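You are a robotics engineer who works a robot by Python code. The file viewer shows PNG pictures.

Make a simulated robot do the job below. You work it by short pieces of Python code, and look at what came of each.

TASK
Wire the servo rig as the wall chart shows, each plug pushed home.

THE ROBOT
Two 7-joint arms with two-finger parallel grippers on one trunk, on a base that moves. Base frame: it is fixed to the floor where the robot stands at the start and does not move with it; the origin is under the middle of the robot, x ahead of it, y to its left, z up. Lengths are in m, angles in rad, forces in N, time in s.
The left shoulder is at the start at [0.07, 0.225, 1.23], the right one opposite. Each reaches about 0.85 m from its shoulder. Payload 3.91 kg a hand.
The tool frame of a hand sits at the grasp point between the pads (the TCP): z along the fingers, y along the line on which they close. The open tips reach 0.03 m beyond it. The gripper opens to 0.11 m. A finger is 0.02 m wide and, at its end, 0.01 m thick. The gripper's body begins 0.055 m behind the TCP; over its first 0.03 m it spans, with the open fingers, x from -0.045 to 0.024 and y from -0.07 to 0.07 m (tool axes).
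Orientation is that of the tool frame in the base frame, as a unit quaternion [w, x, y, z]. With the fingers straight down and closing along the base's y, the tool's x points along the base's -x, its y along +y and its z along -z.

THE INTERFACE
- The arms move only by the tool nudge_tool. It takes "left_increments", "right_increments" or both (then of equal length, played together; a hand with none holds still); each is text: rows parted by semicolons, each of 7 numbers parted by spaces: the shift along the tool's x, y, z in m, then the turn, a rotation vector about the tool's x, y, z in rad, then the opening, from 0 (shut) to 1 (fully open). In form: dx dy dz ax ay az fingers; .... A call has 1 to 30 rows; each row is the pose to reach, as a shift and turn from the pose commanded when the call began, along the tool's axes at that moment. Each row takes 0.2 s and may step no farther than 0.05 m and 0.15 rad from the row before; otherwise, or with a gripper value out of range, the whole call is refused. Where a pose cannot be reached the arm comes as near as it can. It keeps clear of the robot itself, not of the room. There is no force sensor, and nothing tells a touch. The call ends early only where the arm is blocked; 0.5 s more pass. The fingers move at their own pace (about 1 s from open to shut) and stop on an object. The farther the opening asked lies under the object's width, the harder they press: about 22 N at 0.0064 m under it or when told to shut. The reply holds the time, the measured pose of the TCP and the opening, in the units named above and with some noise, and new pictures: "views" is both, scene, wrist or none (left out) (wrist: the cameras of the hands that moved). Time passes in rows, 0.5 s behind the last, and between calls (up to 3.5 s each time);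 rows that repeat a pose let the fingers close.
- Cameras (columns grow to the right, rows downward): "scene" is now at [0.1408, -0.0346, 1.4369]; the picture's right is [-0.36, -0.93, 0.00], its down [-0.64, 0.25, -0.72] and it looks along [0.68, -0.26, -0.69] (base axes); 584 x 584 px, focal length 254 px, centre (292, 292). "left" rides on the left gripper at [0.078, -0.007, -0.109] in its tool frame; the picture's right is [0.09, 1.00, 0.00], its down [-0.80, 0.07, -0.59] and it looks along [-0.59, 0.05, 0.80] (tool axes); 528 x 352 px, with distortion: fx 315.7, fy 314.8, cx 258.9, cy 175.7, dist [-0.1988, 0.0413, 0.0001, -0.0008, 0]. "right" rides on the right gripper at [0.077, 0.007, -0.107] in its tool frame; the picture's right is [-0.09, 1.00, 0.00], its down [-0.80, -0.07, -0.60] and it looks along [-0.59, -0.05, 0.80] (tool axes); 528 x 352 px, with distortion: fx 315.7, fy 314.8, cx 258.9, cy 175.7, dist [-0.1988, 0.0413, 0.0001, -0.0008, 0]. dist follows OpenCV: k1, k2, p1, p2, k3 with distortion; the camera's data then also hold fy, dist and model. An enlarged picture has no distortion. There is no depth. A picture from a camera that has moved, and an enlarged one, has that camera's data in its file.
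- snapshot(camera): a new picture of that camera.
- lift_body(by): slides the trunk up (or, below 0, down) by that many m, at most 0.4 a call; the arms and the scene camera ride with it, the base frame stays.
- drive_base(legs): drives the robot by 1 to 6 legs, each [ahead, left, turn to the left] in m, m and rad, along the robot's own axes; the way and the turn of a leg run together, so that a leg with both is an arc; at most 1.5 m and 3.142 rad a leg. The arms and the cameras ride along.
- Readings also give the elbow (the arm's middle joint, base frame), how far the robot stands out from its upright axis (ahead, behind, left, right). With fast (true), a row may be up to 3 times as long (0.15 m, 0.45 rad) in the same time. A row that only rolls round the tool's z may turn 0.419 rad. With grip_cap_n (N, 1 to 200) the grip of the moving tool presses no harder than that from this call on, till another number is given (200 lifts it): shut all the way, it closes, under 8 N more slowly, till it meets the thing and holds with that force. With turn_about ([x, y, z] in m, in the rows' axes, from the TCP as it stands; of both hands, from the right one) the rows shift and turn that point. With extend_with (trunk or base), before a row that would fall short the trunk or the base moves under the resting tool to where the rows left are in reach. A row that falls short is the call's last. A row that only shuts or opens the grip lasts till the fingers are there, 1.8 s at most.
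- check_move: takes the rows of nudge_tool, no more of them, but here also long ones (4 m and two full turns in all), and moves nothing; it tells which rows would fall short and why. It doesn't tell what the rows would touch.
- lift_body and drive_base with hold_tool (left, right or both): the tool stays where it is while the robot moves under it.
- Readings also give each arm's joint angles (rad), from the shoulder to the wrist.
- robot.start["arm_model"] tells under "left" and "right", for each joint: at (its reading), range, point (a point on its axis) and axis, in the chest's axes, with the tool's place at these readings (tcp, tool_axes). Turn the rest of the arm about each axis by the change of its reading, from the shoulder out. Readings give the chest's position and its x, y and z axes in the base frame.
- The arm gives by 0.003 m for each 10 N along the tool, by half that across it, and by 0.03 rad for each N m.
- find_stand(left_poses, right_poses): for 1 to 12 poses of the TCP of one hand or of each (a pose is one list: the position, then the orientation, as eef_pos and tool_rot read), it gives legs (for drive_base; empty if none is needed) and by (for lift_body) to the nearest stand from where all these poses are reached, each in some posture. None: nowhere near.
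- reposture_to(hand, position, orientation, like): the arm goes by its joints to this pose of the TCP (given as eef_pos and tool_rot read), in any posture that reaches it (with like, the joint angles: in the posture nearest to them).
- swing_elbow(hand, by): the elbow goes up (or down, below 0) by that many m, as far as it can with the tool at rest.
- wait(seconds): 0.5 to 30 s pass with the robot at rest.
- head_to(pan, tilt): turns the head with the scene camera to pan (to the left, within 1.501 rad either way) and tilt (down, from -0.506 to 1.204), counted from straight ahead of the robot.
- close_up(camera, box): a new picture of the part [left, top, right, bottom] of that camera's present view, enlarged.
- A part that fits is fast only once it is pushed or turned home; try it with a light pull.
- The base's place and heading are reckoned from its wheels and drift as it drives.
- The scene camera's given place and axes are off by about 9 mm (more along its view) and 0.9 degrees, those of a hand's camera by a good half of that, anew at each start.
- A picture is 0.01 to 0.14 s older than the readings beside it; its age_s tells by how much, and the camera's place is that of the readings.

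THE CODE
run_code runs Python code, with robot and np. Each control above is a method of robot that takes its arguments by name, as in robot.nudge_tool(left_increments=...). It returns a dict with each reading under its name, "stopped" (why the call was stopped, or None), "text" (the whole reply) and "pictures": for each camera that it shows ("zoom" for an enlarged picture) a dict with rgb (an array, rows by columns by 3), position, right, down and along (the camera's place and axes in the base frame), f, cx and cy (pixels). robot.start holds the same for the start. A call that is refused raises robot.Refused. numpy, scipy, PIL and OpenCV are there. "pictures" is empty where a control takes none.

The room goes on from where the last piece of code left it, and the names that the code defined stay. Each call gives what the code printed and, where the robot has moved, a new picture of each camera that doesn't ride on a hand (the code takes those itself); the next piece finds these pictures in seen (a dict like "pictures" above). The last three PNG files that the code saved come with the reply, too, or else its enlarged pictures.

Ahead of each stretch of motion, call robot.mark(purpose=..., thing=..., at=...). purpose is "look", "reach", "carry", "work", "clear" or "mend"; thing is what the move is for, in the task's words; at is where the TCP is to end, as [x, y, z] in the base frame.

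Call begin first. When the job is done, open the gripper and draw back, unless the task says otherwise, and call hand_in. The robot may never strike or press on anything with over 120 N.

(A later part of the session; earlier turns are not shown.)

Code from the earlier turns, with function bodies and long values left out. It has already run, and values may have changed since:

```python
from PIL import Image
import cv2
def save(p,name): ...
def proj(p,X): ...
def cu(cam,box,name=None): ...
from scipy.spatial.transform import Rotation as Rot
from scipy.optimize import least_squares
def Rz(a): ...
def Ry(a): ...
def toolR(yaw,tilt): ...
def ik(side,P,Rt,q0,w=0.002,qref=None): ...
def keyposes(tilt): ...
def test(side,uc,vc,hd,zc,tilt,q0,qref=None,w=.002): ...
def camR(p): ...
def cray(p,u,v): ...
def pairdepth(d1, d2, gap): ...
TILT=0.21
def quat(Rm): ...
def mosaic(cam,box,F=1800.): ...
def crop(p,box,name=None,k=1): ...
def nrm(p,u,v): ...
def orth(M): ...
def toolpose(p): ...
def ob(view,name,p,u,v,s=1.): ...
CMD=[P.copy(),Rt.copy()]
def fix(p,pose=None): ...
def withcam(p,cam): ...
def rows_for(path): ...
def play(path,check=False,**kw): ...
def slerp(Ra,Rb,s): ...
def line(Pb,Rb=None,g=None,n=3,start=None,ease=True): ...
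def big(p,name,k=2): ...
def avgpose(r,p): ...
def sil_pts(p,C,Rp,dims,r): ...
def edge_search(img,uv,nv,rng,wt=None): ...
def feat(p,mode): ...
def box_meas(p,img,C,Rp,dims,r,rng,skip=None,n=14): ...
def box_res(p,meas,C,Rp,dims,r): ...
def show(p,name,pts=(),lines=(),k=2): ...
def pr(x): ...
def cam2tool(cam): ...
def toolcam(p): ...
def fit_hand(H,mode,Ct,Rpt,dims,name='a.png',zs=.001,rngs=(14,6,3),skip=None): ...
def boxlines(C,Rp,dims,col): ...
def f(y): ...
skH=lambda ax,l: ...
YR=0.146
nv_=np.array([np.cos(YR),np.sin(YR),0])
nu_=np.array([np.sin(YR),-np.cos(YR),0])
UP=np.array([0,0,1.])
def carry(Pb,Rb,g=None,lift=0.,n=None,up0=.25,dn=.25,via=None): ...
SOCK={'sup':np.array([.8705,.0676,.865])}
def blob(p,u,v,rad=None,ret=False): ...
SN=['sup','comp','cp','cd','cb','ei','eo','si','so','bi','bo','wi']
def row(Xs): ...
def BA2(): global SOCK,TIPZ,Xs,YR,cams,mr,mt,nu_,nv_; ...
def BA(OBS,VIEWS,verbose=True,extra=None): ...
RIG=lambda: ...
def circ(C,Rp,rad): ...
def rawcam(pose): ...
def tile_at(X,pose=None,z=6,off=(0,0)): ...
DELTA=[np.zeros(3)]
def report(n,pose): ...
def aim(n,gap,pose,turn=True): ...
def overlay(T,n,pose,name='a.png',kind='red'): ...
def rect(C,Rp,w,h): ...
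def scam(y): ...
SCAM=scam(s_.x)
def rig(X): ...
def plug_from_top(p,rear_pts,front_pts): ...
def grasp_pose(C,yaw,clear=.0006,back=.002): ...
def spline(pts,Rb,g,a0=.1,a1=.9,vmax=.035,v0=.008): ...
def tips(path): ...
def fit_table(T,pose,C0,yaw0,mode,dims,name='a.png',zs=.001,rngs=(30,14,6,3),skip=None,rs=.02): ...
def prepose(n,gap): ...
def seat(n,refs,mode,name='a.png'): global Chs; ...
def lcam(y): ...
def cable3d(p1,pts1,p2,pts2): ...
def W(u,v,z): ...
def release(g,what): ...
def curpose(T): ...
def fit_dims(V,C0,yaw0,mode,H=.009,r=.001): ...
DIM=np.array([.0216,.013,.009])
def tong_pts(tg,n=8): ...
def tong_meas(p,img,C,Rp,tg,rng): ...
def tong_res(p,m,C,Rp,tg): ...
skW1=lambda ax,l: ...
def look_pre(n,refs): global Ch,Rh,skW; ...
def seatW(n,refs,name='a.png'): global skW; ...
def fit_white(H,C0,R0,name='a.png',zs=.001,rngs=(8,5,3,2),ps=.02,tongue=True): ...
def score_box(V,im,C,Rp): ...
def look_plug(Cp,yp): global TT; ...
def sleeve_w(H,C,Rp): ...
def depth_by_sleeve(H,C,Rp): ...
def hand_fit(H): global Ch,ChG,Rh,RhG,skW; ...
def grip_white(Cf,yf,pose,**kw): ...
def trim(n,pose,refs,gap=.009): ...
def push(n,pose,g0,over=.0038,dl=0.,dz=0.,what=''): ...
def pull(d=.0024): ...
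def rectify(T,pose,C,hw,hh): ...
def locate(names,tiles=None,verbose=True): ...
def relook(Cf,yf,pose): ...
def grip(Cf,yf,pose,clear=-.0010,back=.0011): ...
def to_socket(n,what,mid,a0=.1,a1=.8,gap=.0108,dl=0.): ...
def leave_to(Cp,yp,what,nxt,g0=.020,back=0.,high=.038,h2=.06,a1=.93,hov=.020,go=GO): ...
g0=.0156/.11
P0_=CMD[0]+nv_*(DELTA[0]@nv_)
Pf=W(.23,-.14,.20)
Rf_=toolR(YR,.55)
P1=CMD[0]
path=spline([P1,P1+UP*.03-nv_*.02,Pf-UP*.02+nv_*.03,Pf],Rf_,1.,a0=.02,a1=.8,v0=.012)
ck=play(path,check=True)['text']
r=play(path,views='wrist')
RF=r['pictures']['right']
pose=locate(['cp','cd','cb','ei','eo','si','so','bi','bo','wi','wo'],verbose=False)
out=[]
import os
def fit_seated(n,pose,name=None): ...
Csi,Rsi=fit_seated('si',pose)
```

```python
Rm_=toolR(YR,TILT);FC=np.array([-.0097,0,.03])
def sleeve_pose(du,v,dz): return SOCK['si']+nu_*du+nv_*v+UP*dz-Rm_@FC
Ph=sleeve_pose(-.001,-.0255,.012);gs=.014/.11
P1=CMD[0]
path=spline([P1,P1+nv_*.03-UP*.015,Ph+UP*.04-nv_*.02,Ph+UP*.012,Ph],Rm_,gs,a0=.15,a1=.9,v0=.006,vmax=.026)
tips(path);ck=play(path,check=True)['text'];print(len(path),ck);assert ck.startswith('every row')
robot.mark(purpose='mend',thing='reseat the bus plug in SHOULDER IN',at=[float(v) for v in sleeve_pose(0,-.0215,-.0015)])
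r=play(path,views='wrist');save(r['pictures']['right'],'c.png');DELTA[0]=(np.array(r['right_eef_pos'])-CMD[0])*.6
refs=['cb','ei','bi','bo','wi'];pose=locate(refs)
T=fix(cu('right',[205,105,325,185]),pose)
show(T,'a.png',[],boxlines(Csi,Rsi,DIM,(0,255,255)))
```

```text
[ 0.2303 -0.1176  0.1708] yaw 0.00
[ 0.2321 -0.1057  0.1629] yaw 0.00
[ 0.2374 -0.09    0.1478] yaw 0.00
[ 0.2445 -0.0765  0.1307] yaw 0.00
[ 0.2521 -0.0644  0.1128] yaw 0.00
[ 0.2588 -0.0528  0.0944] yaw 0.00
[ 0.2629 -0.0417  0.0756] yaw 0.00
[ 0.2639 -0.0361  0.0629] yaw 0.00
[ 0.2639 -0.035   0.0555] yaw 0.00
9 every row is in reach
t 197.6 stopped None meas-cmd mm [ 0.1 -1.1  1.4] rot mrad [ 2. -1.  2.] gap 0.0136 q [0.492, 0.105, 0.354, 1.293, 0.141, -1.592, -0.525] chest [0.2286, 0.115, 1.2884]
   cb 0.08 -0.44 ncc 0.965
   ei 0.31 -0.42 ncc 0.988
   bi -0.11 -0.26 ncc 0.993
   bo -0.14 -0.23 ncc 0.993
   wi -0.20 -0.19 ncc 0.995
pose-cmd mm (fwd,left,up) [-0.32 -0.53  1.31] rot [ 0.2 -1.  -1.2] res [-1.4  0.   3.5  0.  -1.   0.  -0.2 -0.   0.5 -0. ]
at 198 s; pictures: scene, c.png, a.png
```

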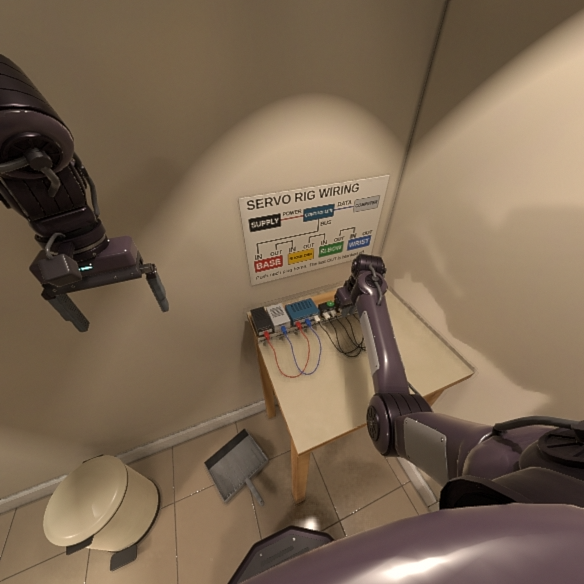

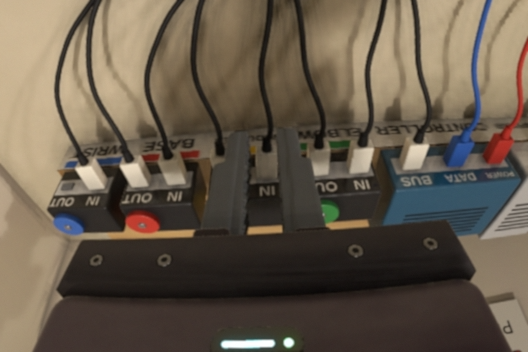

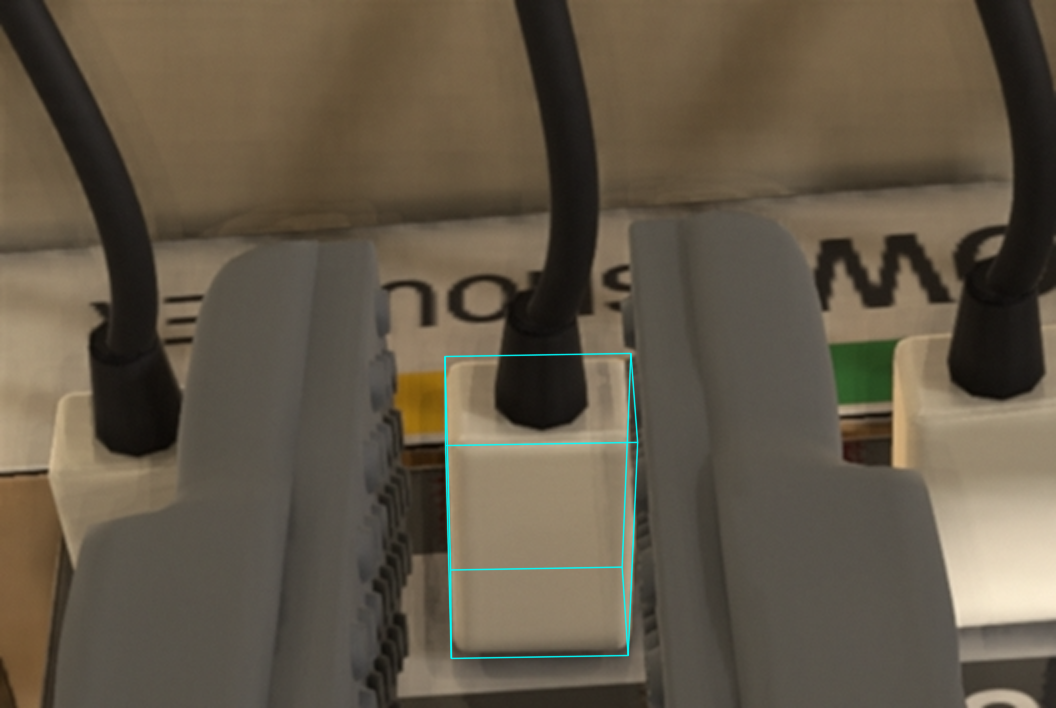

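```python
Pw=sleeve_pose(-.0019,-.0238,-.0012);Pc=CMD[0]+(Pw-pose[0])
path=line(Pc,Rm_,n=4)+[(Pc,Rm_,gs),(Pc,Rm_,0.)]
r=play(path);pose=locate(refs,verbose=False)
print('finger corner - socket',(pose[0]+pose[1]@FC-SOCK['si'])@RIG()*1000)
T=fix(cu('right',[205,120,325,200]),pose)
show(T,'a.png',[],boxlines(Csi,Rsi,DIM,(0,255,255))+[(rect(SOCK['si'],RIG(),DIM[1],DIM[2]),(0,255,0))])
```

```text
t 199.4 stopped None meas-cmd mm [-0.3 -1.8 -1.3] rot mrad [2. 1. 2.] gap 0.0017 q [0.49, 0.099, 0.36, 1.253, 0.138, -1.55, -0.525] chest [0.2287, 0.1149, 1.2884]
pose-cmd mm (fwd,left,up) [-0.98 -0.85 -0.63] rot [ 1.4  0.4 -1.5] res [-1.5  0.4  3.8 -0.7 -1.   1.2 -0.1 -0.6  0.4 -0.3]
finger corner - socket [-24.4696   1.5911  -3.1459]
at 199 s; pictures: scene, a.png
```

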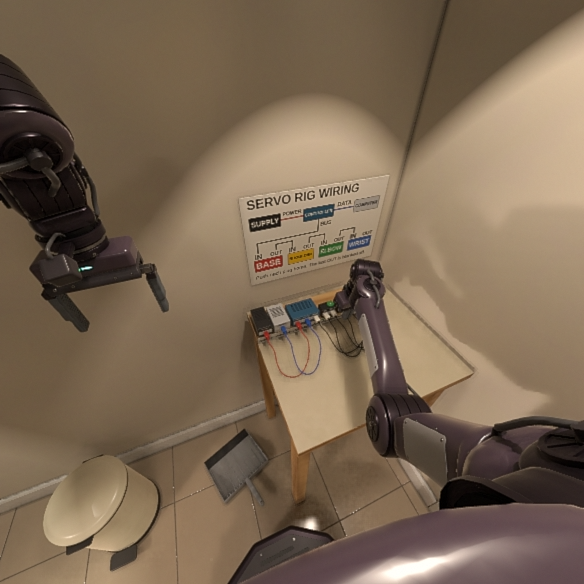

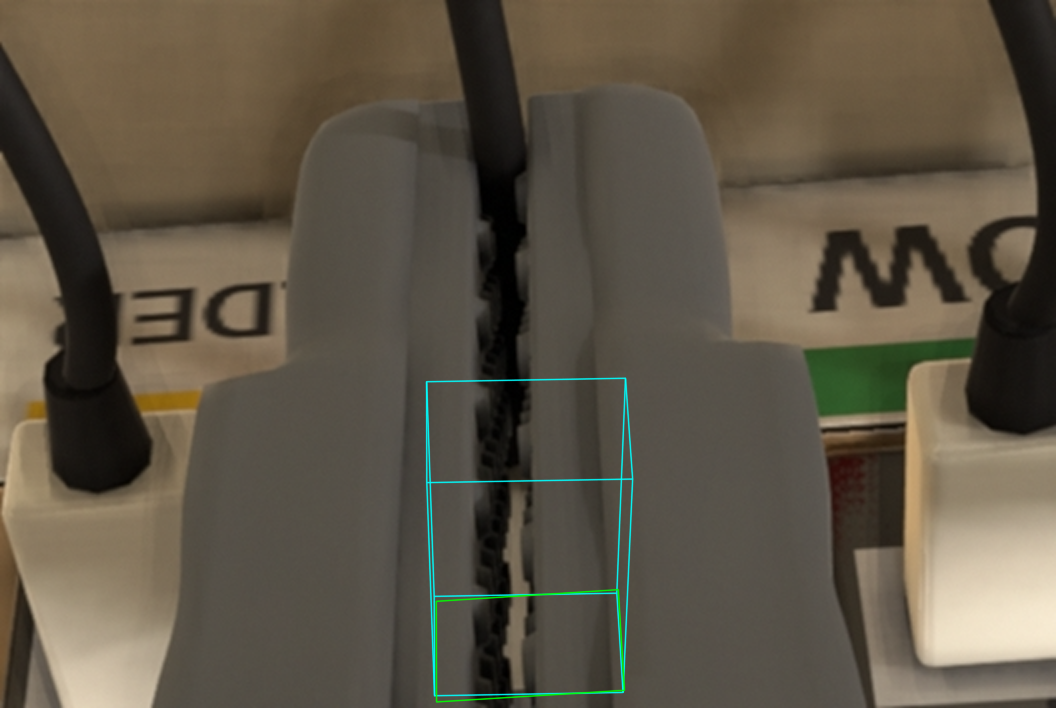

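```python
T0=cu('right',[220,150,308,209]);big(T0,'a.png')
robot.mark(purpose='work',thing='light pull on the bus plug in SHOULDER IN',at=[float(v) for v in CMD[0]-nv_*.003])
r=play(line(CMD[0]-nv_*.0034,n=2));DELTA[0]=DELTA[0]+nv_*.002
pose=locate(refs,verbose=False);print('finger corner - socket',(pose[0]+pose[1]@FC-SOCK['si'])@RIG()*1000,r['chest axes'][2])
T=fix(cu('right',[220,150,308,209]),pose)
show(T,'b.png',[],[(rect(SOCK['si'],RIG(),DIM[1],DIM[2])[[0,1]],(0,255,0))])
```

```text
t 200.1 stopped None meas-cmd mm [ 1.8 -0.9  0.8] rot mrad [ 0. -3.  2.] gap 0.0017 q [0.48, 0.094, 0.361, 1.274, 0.138, -1.553, -0.525] chest [0.2277, 0.1134, 1.2893]
pose-cmd mm (fwd,left,up) [ 1.08 -0.47  0.63] rot [-0.3 -2.4 -0.9] res [-1.4 -0.   4.4  0.2 -1.5  0.   0.1 -0.6  0.4  0.4]
finger corner - socket [-25.7345   1.9441  -1.8496] [0.0054, -0.0001, 1.0]
at 200 s; pictures: scene, a.png, b.png
```

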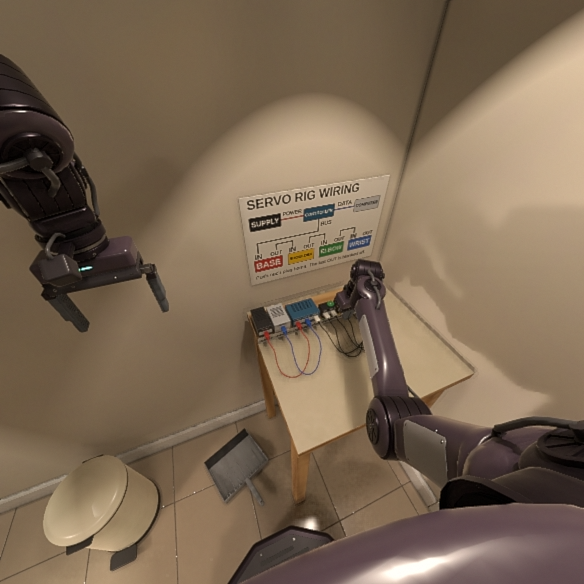

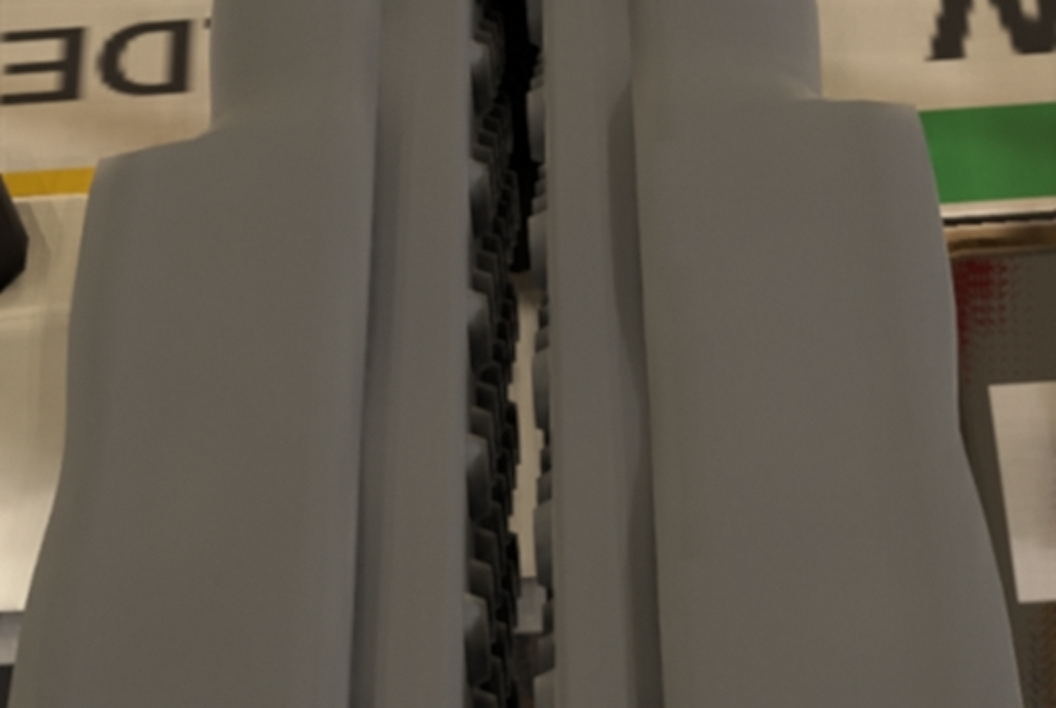

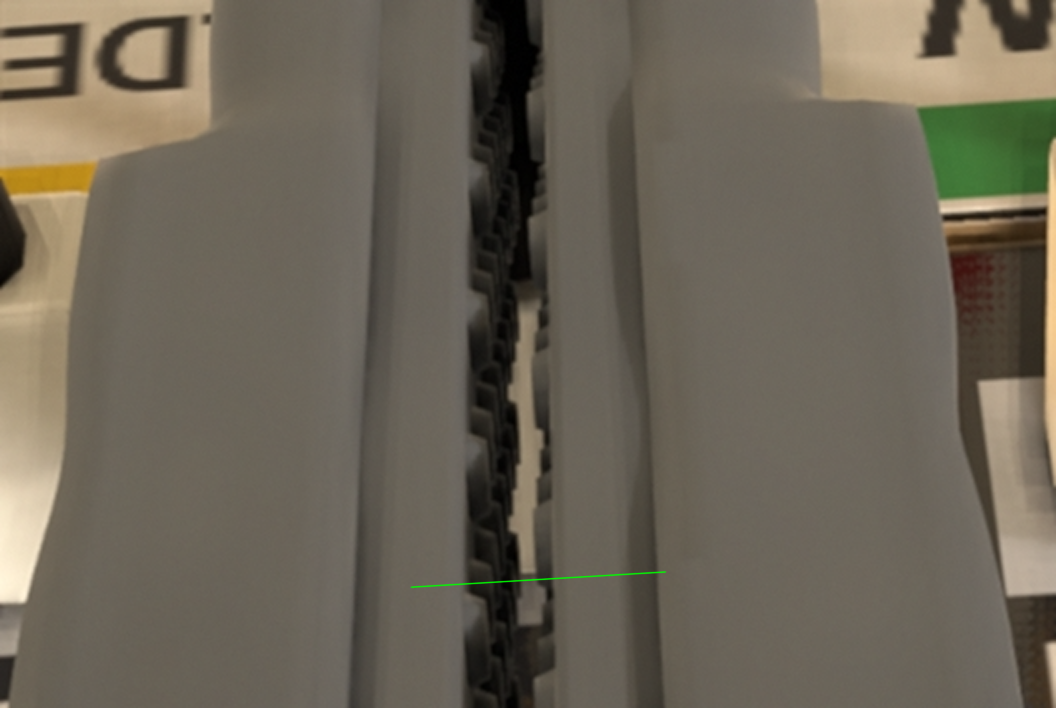

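```python
Pn=CMD[0]+nv_*.0018+nu_*.0021-UP*.0004
robot.mark(purpose='mend',thing='square the bus plug in SHOULDER IN and press it home',at=[float(v) for v in Pn+nv_*.007])
g7=.0065/.11
path=line(Pn,n=2)+[(Pn,Rm_,0.),(Pn,Rm_,g7)]
r=play(path);DELTA[0]=np.array(r['right_eef_pos'])-CMD[0]
pose=locate(refs,verbose=False);fc=(pose[0]+pose[1]@FC-SOCK['si'])@RIG();print('finger corner - socket',fc*1000)
Pq=CMD[0]+UP*(-.0008-fc[2])+nu_*fc[1];Pe=Pq+nv_*(-.0216-fc[0]+.0040)
r=play([(Pq+nv_*.0004,Rm_,g7)]+line(Pe,Rm_,g7,n=4,start=(Pq,Rm_),ease=False));DELTA[0]=DELTA[0]-nv_*.004
pose=locate(refs,verbose=False);print('finger corner - socket',(pose[0]+pose[1]@FC-SOCK['si'])@RIG()*1000,r['chest axes'][2])
T=fix(cu('right',[220,140,308,199]),pose)
show(T,'a.png',[],[(rect(SOCK['si'],RIG(),DIM[1],DIM[2])[[0,1]],(0,255,0))])
```

```text
t 202.0 stopped None meas-cmd mm [-2.  -1.7  0.9] rot mrad [ 2. -1.  2.] gap 0.007 q [0.485, 0.098, 0.365, 1.264, 0.134, -1.552, -0.529] chest [0.2268, 0.1148, 1.2907]
pose-cmd mm (fwd,left,up) [-1.23 -0.33  0.94] rot [ 1.4 -1.2 -0.8] res [-1.5  0.1  4.1 -0.1 -1.1  0.8 -0.2 -0.5  0.6 -0.2]
finger corner - socket [-26.279    0.0242  -1.9533]
t 203.2 stopped None meas-cmd mm [-4.5 -1.4 -2.4] rot mrad [ 3. 11. -2.] gap 0.007 q [0.515, 0.108, 0.354, 1.213, 0.136, -1.546, -0.52] chest [0.225, 0.1134, 1.2893]
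pose-cmd mm (fwd,left,up) [-5.12 -0.14 -1.83] rot [ 4.4  5.  -2.8] res [-1.3  0.7  3.5 -0.7 -1.4  0.1 -0.1 -0.2  0.7  0. ]
finger corner - socket [-21.6609   0.2396  -3.6657] [0.0028, -0.0003, 1.0]
at 203 s; pictures: scene, a.png
```

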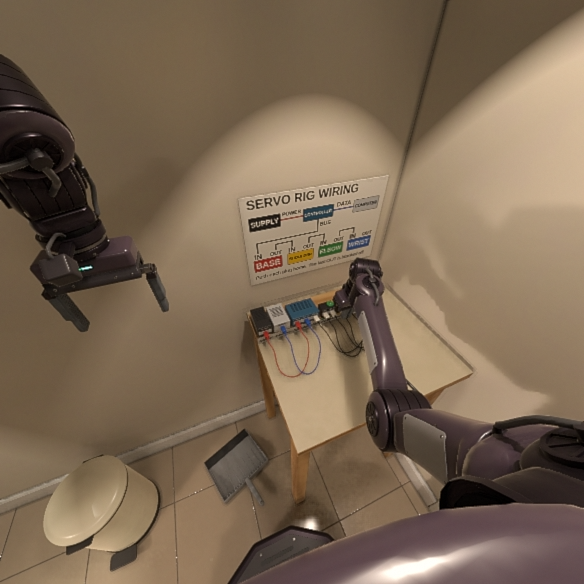

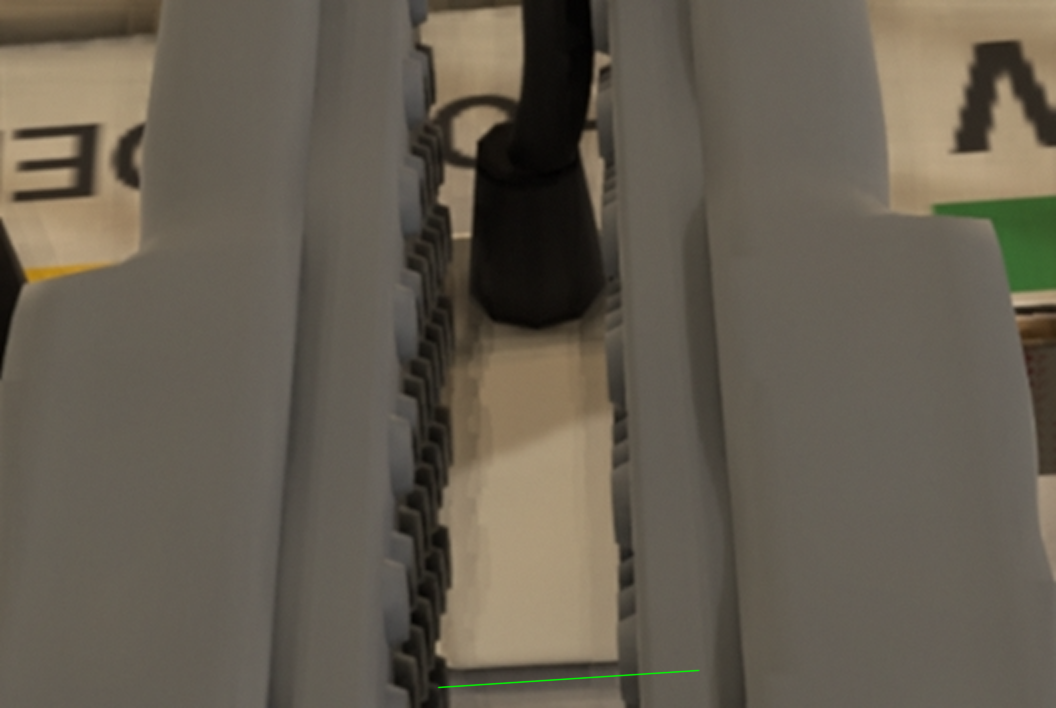

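```python
Pa=CMD[0];Pb=Pa-nv_*.009
robot.mark(purpose='clear',thing='bus plug in SHOULDER IN',at=[float(v) for v in Pb+UP*.016])
g16=.016/.11
r=play([(Pa-nv_*.0045,Rm_,g7),(Pb,Rm_,g16),(Pb,Rm_,g16),(Pb+UP*.006,Rm_,g16),(Pb+UP*.016,Rm_,g16)]);DELTA[0]=(np.array(r['right_eef_pos'])-CMD[0])*.6
pose=locate(refs,verbose=False)
Csi,Rsi=fit_seated('si',pose)
T=fix(cu('right',[205,115,325,195]),pose)
show(T,'a.png',[],boxlines(SOCK['si']-nv_*DIM[0]/2,RIG(),DIM,(0,255,0)))
for n in('ei','bi','bo'): fit_seated(n,pose)
```

```text
t 204.6 stopped None meas-cmd mm [ 2.9  0.7 -0.6] rot mrad [ 0. -3. -0.] gap 0.0164 q [0.494, 0.106, 0.351, 1.293, 0.138, -1.592, -0.518] chest [0.2273, 0.1139, 1.2897]
pose-cmd mm (fwd,left,up) [ 0.66  0.31 -0.23] rot [-1.4 -1.8 -1.7] res [-1.4  0.5  3.9 -0.5 -0.9 -0.1 -0.2 -0.2  0.4  0.3]
si front-socket [-0.2  -0.07  0.04] roll,pitch,yaw [ 0.013 -0.073 -0.008] med 0.13
ei front-socket [ 0.25  0.09 -0.03] roll,pitch,yaw [ 0.004 -0.01  -0.006] med 0.13
bi front-socket [-0.   -0.07 -0.01] roll,pitch,yaw [-0.002 -0.024 -0.006] med 0.08
bo front-socket [0.2  0.24 0.02] roll,pitch,yaw [-0.006 -0.026  0.015] med 0.14
at 205 s; pictures: scene, a.png
```

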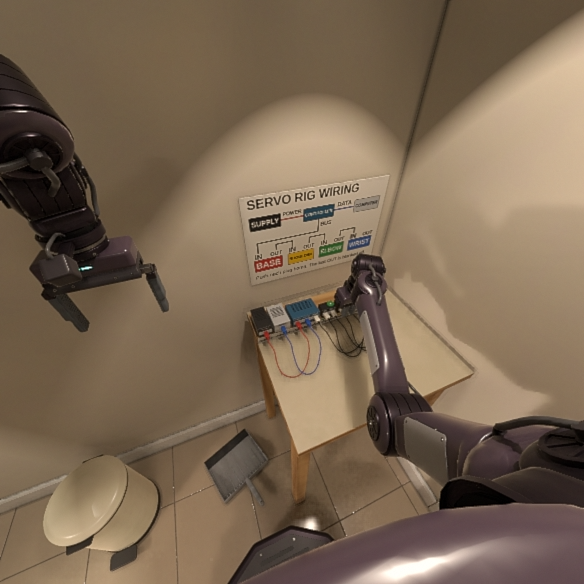

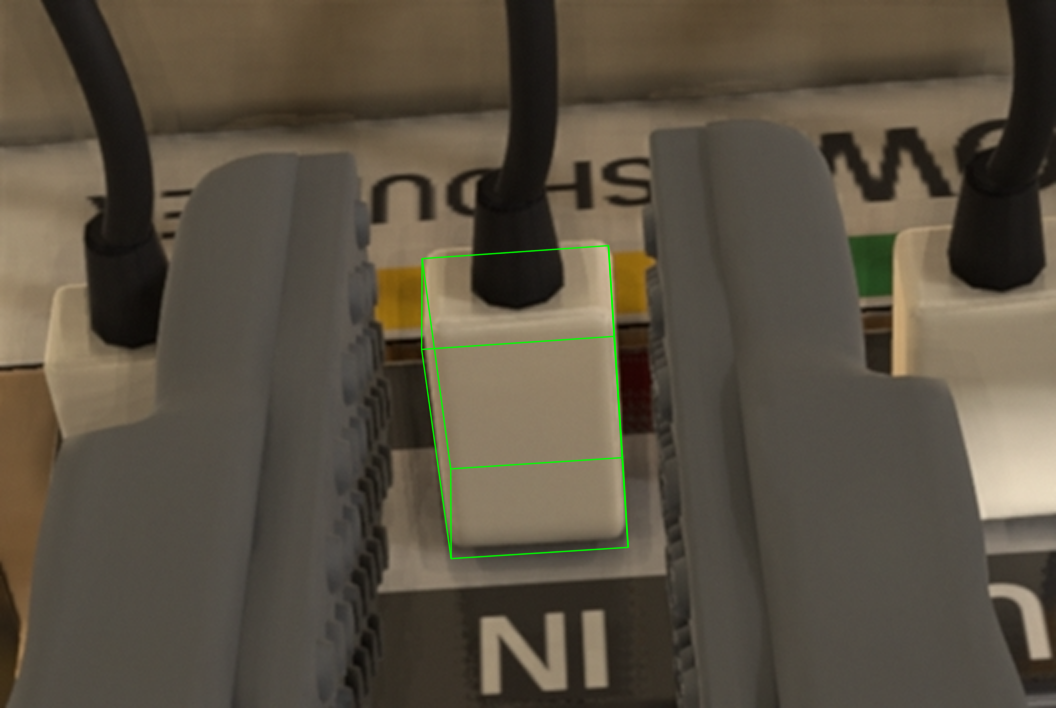

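```python
Pw=sleeve_pose(-.0004,-.0245,-.0024);Pc=CMD[0]+(Pw-pose[0])
robot.mark(purpose='work',thing='level the bus plug in SHOULDER IN and try it with a light pull',at=[float(v) for v in Pc])
r=play(line(Pc,Rm_,g16,n=3)+[(Pc,Rm_,g16),(Pc,Rm_,0.)]);DELTA[0]=(np.array(r['right_eef_pos'])-CMD[0])*.6
pose=locate(refs,verbose=False);fc0=(pose[0]+pose[1]@FC-SOCK['si'])@RIG();print('finger corner - socket',fc0*1000)
T0=cu('right',[220,150,308,209]);big(T0,'a.png')
r=play(line(CMD[0]-nv_*.0034+UP*.0004+nu_*fc0[1],n=2));DELTA[0]=DELTA[0]+nv_*.002
pose=locate(refs,verbose=False);fc=(pose[0]+pose[1]@FC-SOCK['si'])@RIG();print('finger corner - socket',fc*1000,r['chest axes'][2])
T=fix(cu('right',[220,150,308,209]),pose)
show(T,'b.png',[],[(rect(SOCK['si'],RIG(),DIM[1],DIM[2])[[0,1]],(0,255,0))])
```

```text
t 206.2 stopped None meas-cmd mm [0.4 0.6 1.9] rot mrad [-2. -1. -1.] gap 0.0018 q [0.492, 0.101, 0.361, 1.258, 0.133, -1.553, -0.522] chest [0.227, 0.114, 1.2897]
pose-cmd mm (fwd,left,up) [0.64 0.11 1.65] rot [-0.3 -0.9 -1.8] res [-1.4  0.2  3.5 -0.2 -1.   0.1 -0.4 -0.   0.6 -0.1]
finger corner - socket [-24.4972   0.1635  -0.5075]
t 206.9 stopped None meas-cmd mm [ 2.2 -0.3  3. ] rot mrad [ 1. -7. -2.] gap 0.0018 q [0.48, 0.098, 0.365, 1.279, 0.131, -1.555, -0.524] chest [0.229, 0.1145, 1.2897]
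pose-cmd mm (fwd,left,up) [ 2.49 -0.16  2.04] rot [-1.2 -3.7 -1.9] res [-1.4  0.3  3.8 -0.5 -1.1  0.3  0.  -0.1  0.4 -0. ]
finger corner - socket [-25.9769  -0.2882   0.3328] [0.0054, 0.0, 1.0]
at 207 s; pictures: scene, a.png, b.png
```

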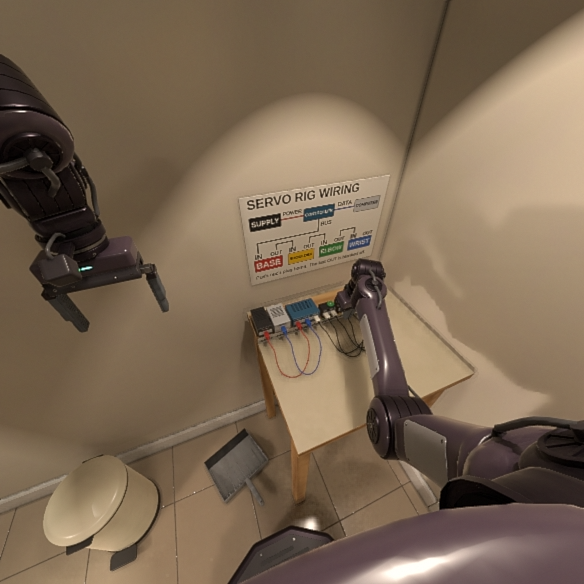

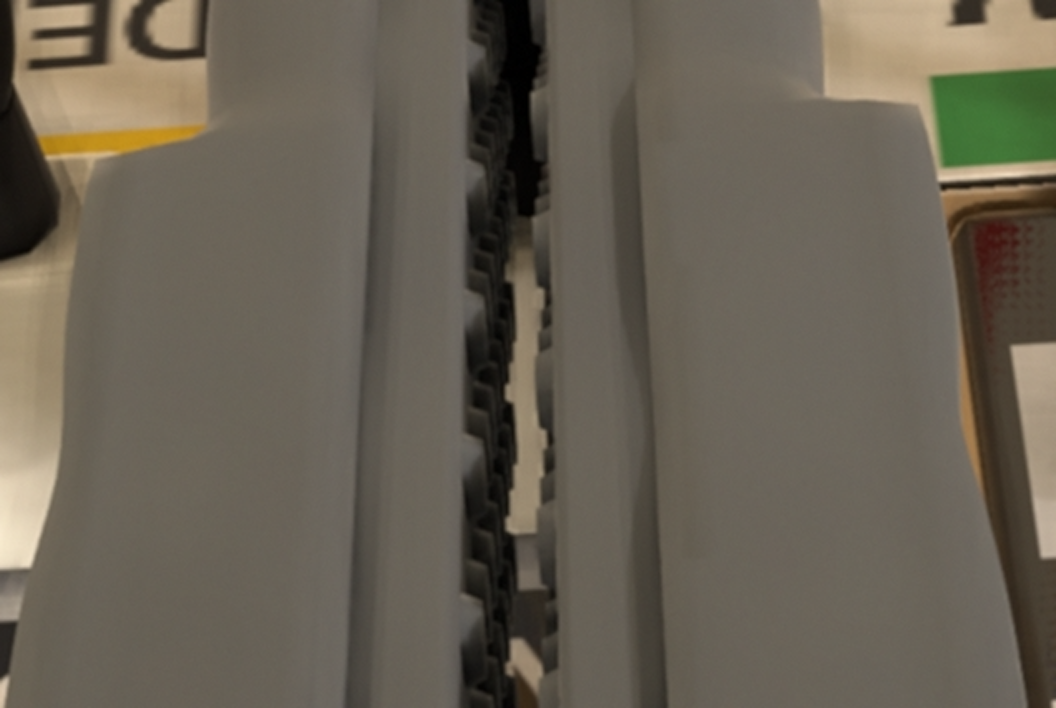

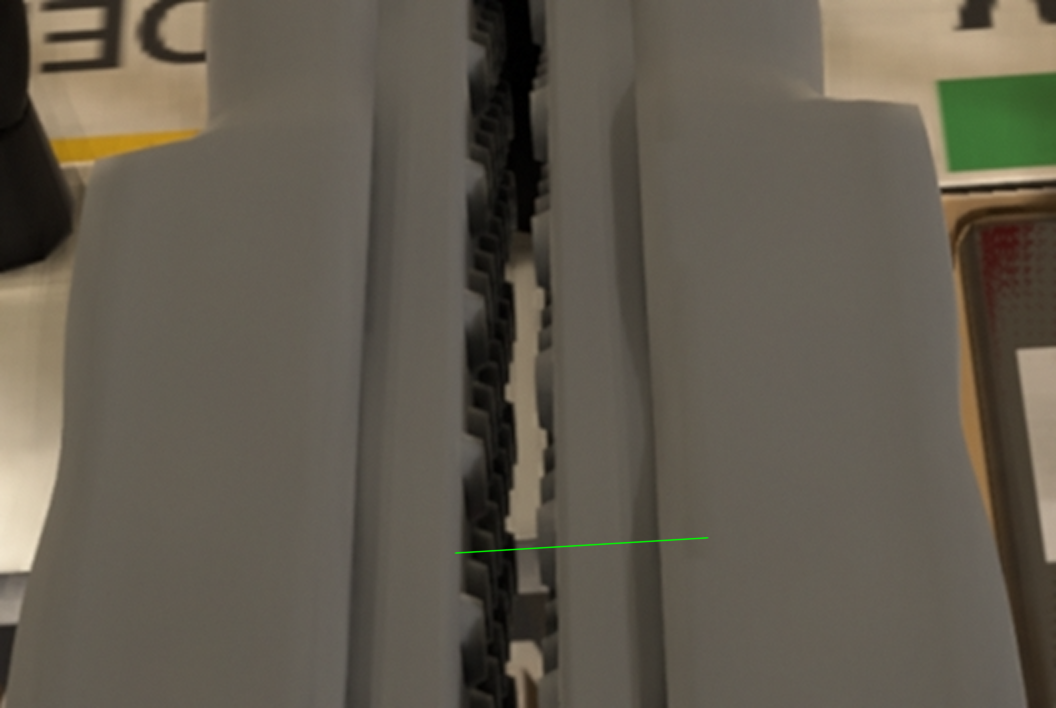

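```python
import inspect
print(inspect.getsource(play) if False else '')
print(CMD[0], nv_, g16)
Pn=CMD[0]+nv_*.0019
Pf=W(.23,-.14,.20); Rf_=toolR(YR,.55)
print(Pn,Pf)
robot.mark(purpose='clear', thing='SHOULDER IN plug', at=[float(x) for x in Pf])
r=play([(Pn,Rm_,0.),(Pn,Rm_,g16)])
print({k:r[k] for k in r if k.startswith('right') or k=='stopped'})
```

```text
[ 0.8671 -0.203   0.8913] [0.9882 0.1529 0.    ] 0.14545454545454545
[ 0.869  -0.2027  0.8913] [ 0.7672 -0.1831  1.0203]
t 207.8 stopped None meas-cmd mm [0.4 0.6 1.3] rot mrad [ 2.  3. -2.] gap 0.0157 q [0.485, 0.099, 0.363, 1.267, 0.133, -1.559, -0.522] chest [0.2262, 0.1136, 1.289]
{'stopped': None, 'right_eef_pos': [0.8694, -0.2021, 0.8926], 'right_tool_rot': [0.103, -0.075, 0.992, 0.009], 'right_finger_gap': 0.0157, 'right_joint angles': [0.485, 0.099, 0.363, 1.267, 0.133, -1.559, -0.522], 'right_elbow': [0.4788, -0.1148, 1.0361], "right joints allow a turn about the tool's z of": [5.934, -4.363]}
at 208 s; pictures: scene
```

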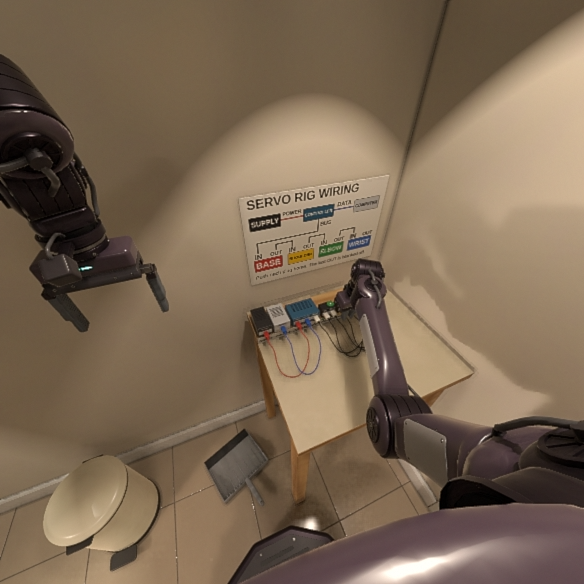

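```python
P1=Pn+UP*.028-nv_*.028*.2
rise=[(Pn+UP*z-nv_*z*.2,Rm_,g16) for z in (.005,.015,.028)]
sp=spline([P1,P1+UP*.03-nv_*.02,Pf-UP*.02+nv_*.03,Pf],Rf_,1.,a0=.02,a1=.8,v0=.012)
path=rise+sp
# keep the fingers narrow for the first stretch above the plugs
path=[(p,R,(g16 if (p[2]-Pn[2])<0.04 else g)) for p,R,g in path]
for p,R,g in path: print(np.round(p,4),round(g,2),np.round(R[:,2],2))
c=play(path,check=True)
print(c['text'] if isinstance(c,dict) else c)
```

```text
[ 0.868  -0.2029  0.8963] 0.15 [ 0.21  0.03 -0.98]
[ 0.8661 -0.2032  0.9063] 0.15 [ 0.21  0.03 -0.98]
[ 0.8635 -0.2036  0.9193] 0.15 [ 0.21  0.03 -0.98]
[ 0.8551 -0.2034  0.9312] 0.15 [ 0.23  0.04 -0.97]
[ 0.839  -0.1995  0.9513] 1.0 [ 0.31  0.05 -0.95]
[ 0.8191 -0.1928  0.9736] 1.0 [ 0.41  0.06 -0.91]
[ 0.798  -0.1862  0.9947] 1.0 [ 0.49  0.08 -0.87]
[ 0.7787 -0.1828  1.0117] 1.0 [ 0.52  0.08 -0.85]
[ 0.7672 -0.1831  1.0203] 1.0 [ 0.52  0.08 -0.85]
every row is in reach
at 208 s; pictures: scene
```

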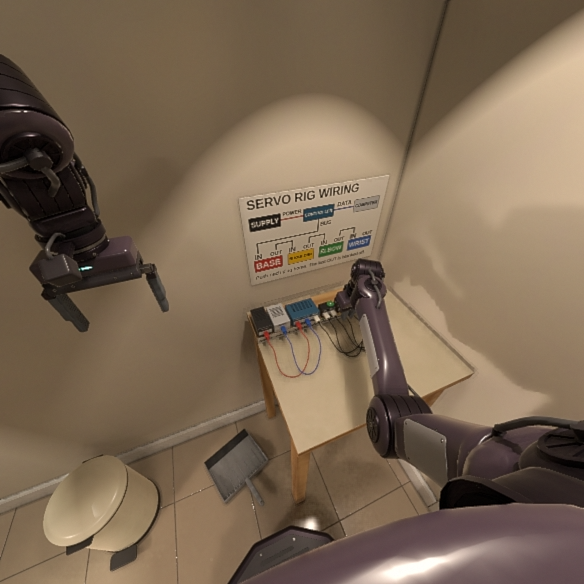

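```python
s=robot.snapshot(camera='right')
from PIL import Image
Image.fromarray(s['pictures']['right']['rgb']).resize((1056,704)).save('w0.png')
z=robot.close_up(camera='right', box=[170,110,350,290])
Image.fromarray(z['pictures']['zoom']['rgb']).save('w1.png')
```

```text
at 208 s; pictures: w0.png, w1.png
```

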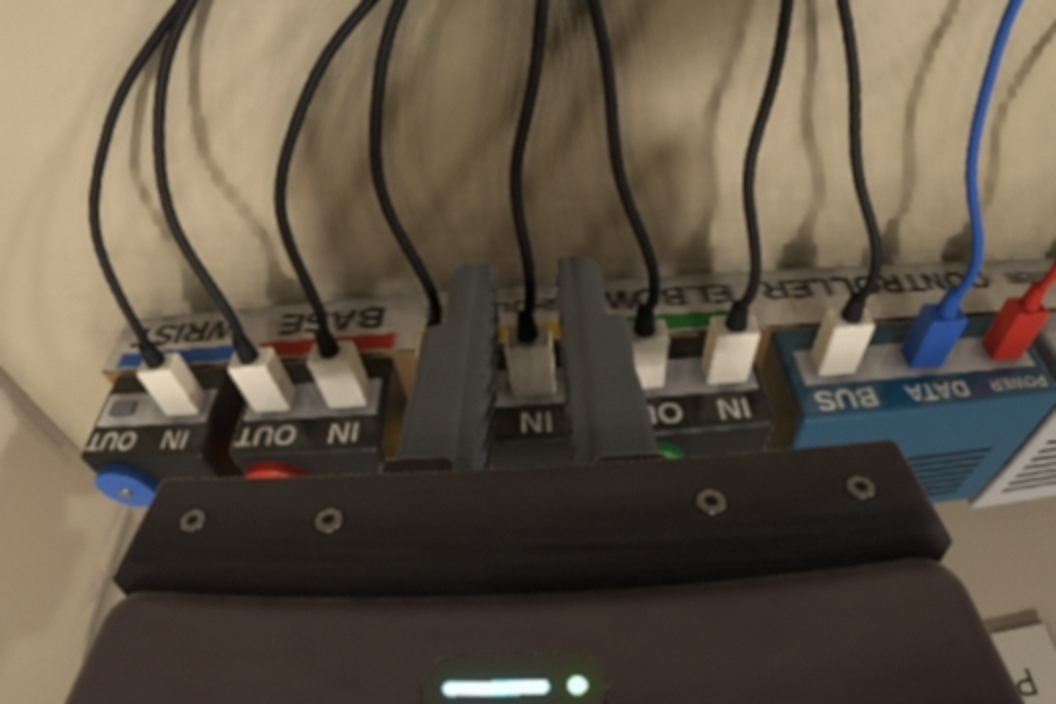

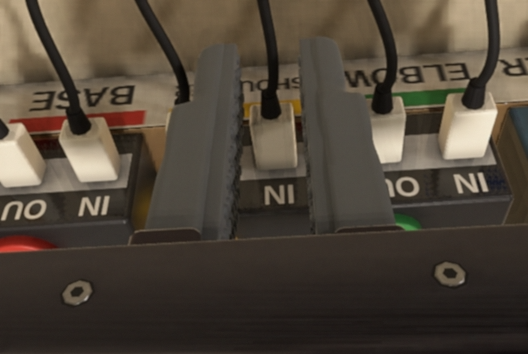

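```python
r=play(path)
DELTA[0]=(np.array(r['right_eef_pos'])-CMD[0])*.6
s=robot.snapshot(camera='right')
Image.fromarray(s['pictures']['right']['rgb']).resize((1056,704)).save('w0.png')
pose=locate(['cp','cd','cb','ei','eo','si','so','bi','bo','wi','wo'],verbose=False)
print(pose)
```

```text
t 210.0 stopped None meas-cmd mm [ 0.2 -0.2 -0.2] rot mrad [-2.  2. -8.] gap 0.1102 q [0.215, -0.188, 0.51, 2.077, 0.105, -1.696, -0.654] chest [0.2267, 0.1156, 1.2908]
pose-cmd mm (fwd,left,up) [ 0.29  0.45 -0.46] rot [-0.7  1.3 -5.8] res [-0.2 -0.3 -0.4  0.6 -0.8 -0.   1.7 -0.2  0.5  0.1  1.  -0.4  0.2 -0.4 -0.9  0.7 -0.5  0.5 -0.4 -0.2  0.3 -0.3]
(array([ 0.7674, -0.1826,  1.0198]), array([[-0.8438, -0.1472,  0.516 ],
       [-0.1259,  0.9891,  0.0762],
       [-0.5216, -0.0007, -0.8532]]))
at 210 s; pictures: scene, w0.png
```

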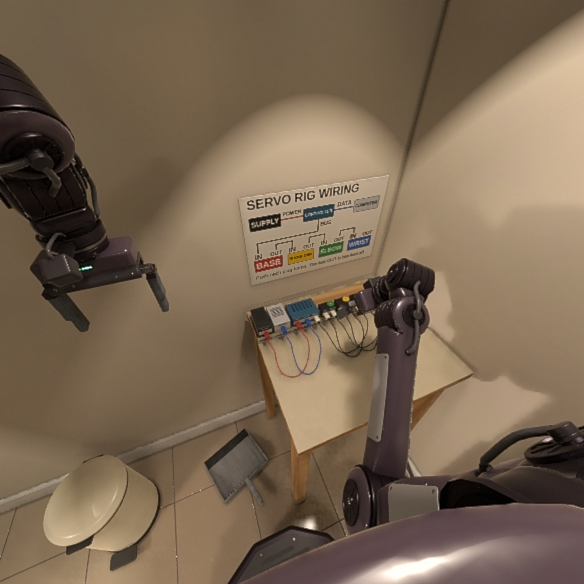

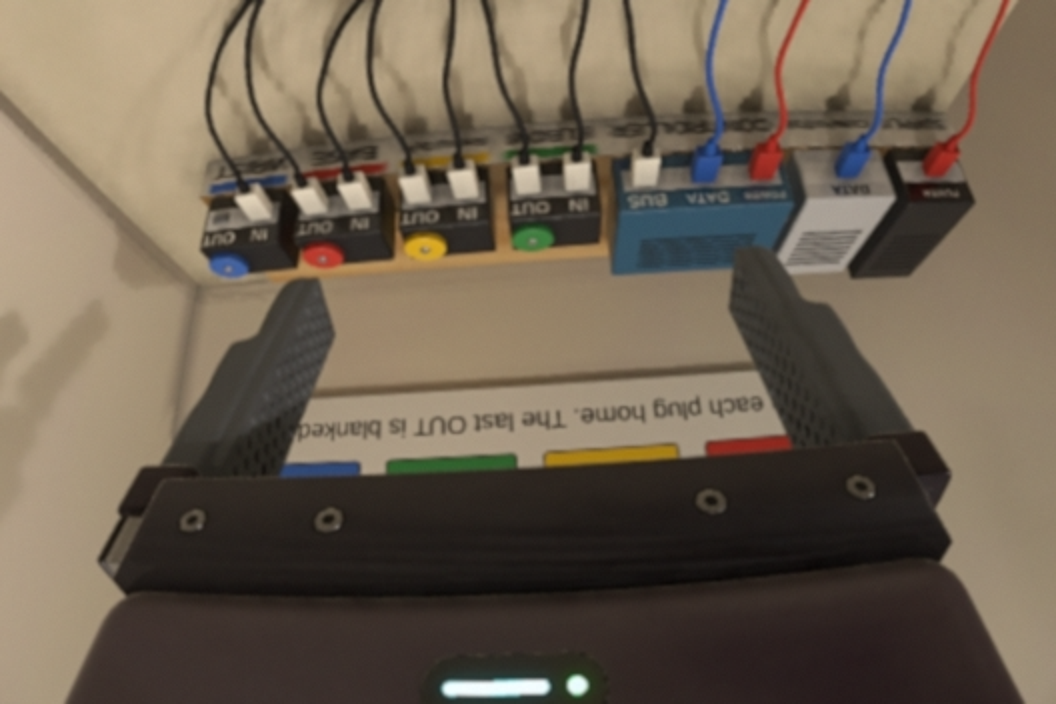

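```python
for n in ['cb','ei','eo','si','so','bi','bo','wi']:
    try:
        o=fit_seated(n,pose)
    except Exception as e:
        print(n,'err',e)
```

```text
cb front-socket [ 0.25 -0.07 -0.01] roll,pitch,yaw [ 0.004 -0.02   0.013] med 0.14
ei front-socket [0.32 0.03 0.  ] roll,pitch,yaw [ 0.001 -0.007 -0.   ] med 0.24
eo front-socket [0.17 0.08 0.  ] roll,pitch,yaw [ 0.001 -0.021  0.017] med 0.20
si front-socket [-0.21 -0.27 -0.  ] roll,pitch,yaw [ 0.011 -0.05   0.012] med 0.17
so front-socket [ 0.09 -0.18 -0.  ] roll,pitch,yaw [-0.009 -0.029 -0.005] med 0.17
bi front-socket [-0.02 -0.05 -0.01] roll,pitch,yaw [-0.004 -0.019 -0.013] med 0.10
bo front-socket [ 0.25  0.32 -0.01] roll,pitch,yaw [ 0.002 -0.025  0.008] med 0.13
wi front-socket [-0.   -0.04 -0.  ] roll,pitch,yaw [-0.004 -0.055  0.01 ] med 0.12
at 210 s; pictures: 714_zoom.png, 715_zoom.png, 716_zoom.png
```

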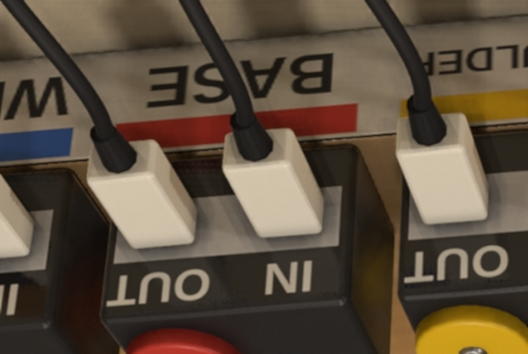

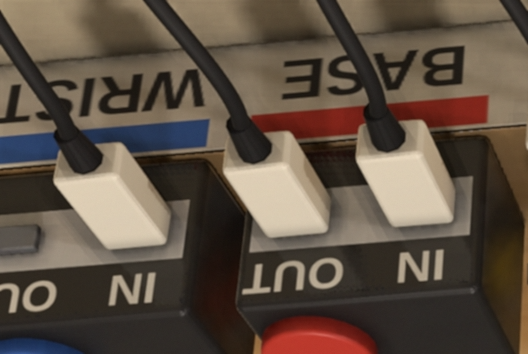

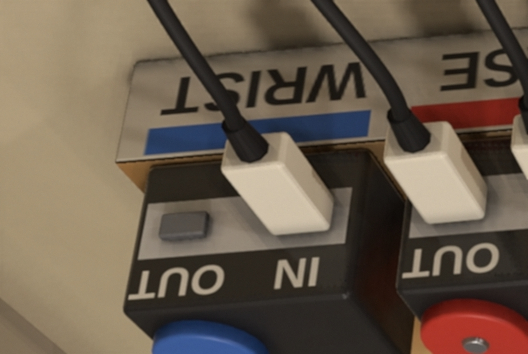

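```python
z=robot.close_up(camera='right', box=[95,50,305,150]); a=Image.fromarray(z['pictures']['zoom']['rgb']).rotate(180); a=a.resize((a.width*2,a.height*2)); a.save('f0.png')
z=robot.close_up(camera='right', box=[295,40,505,140]); a=Image.fromarray(z['pictures']['zoom']['rgb']).rotate(180); a=a.resize((a.width*2,a.height*2)); a.save('f1.png')
z=robot.close_up(camera='scene', box=[225,170,445,390]); a=Image.fromarray(z['pictures']['zoom']['rgb']); a=a.resize((a.width*2,a.height*2)); a.save('f2.png')
```

```text
at 210 s; pictures: f0.png, f1.png, f2.png
```

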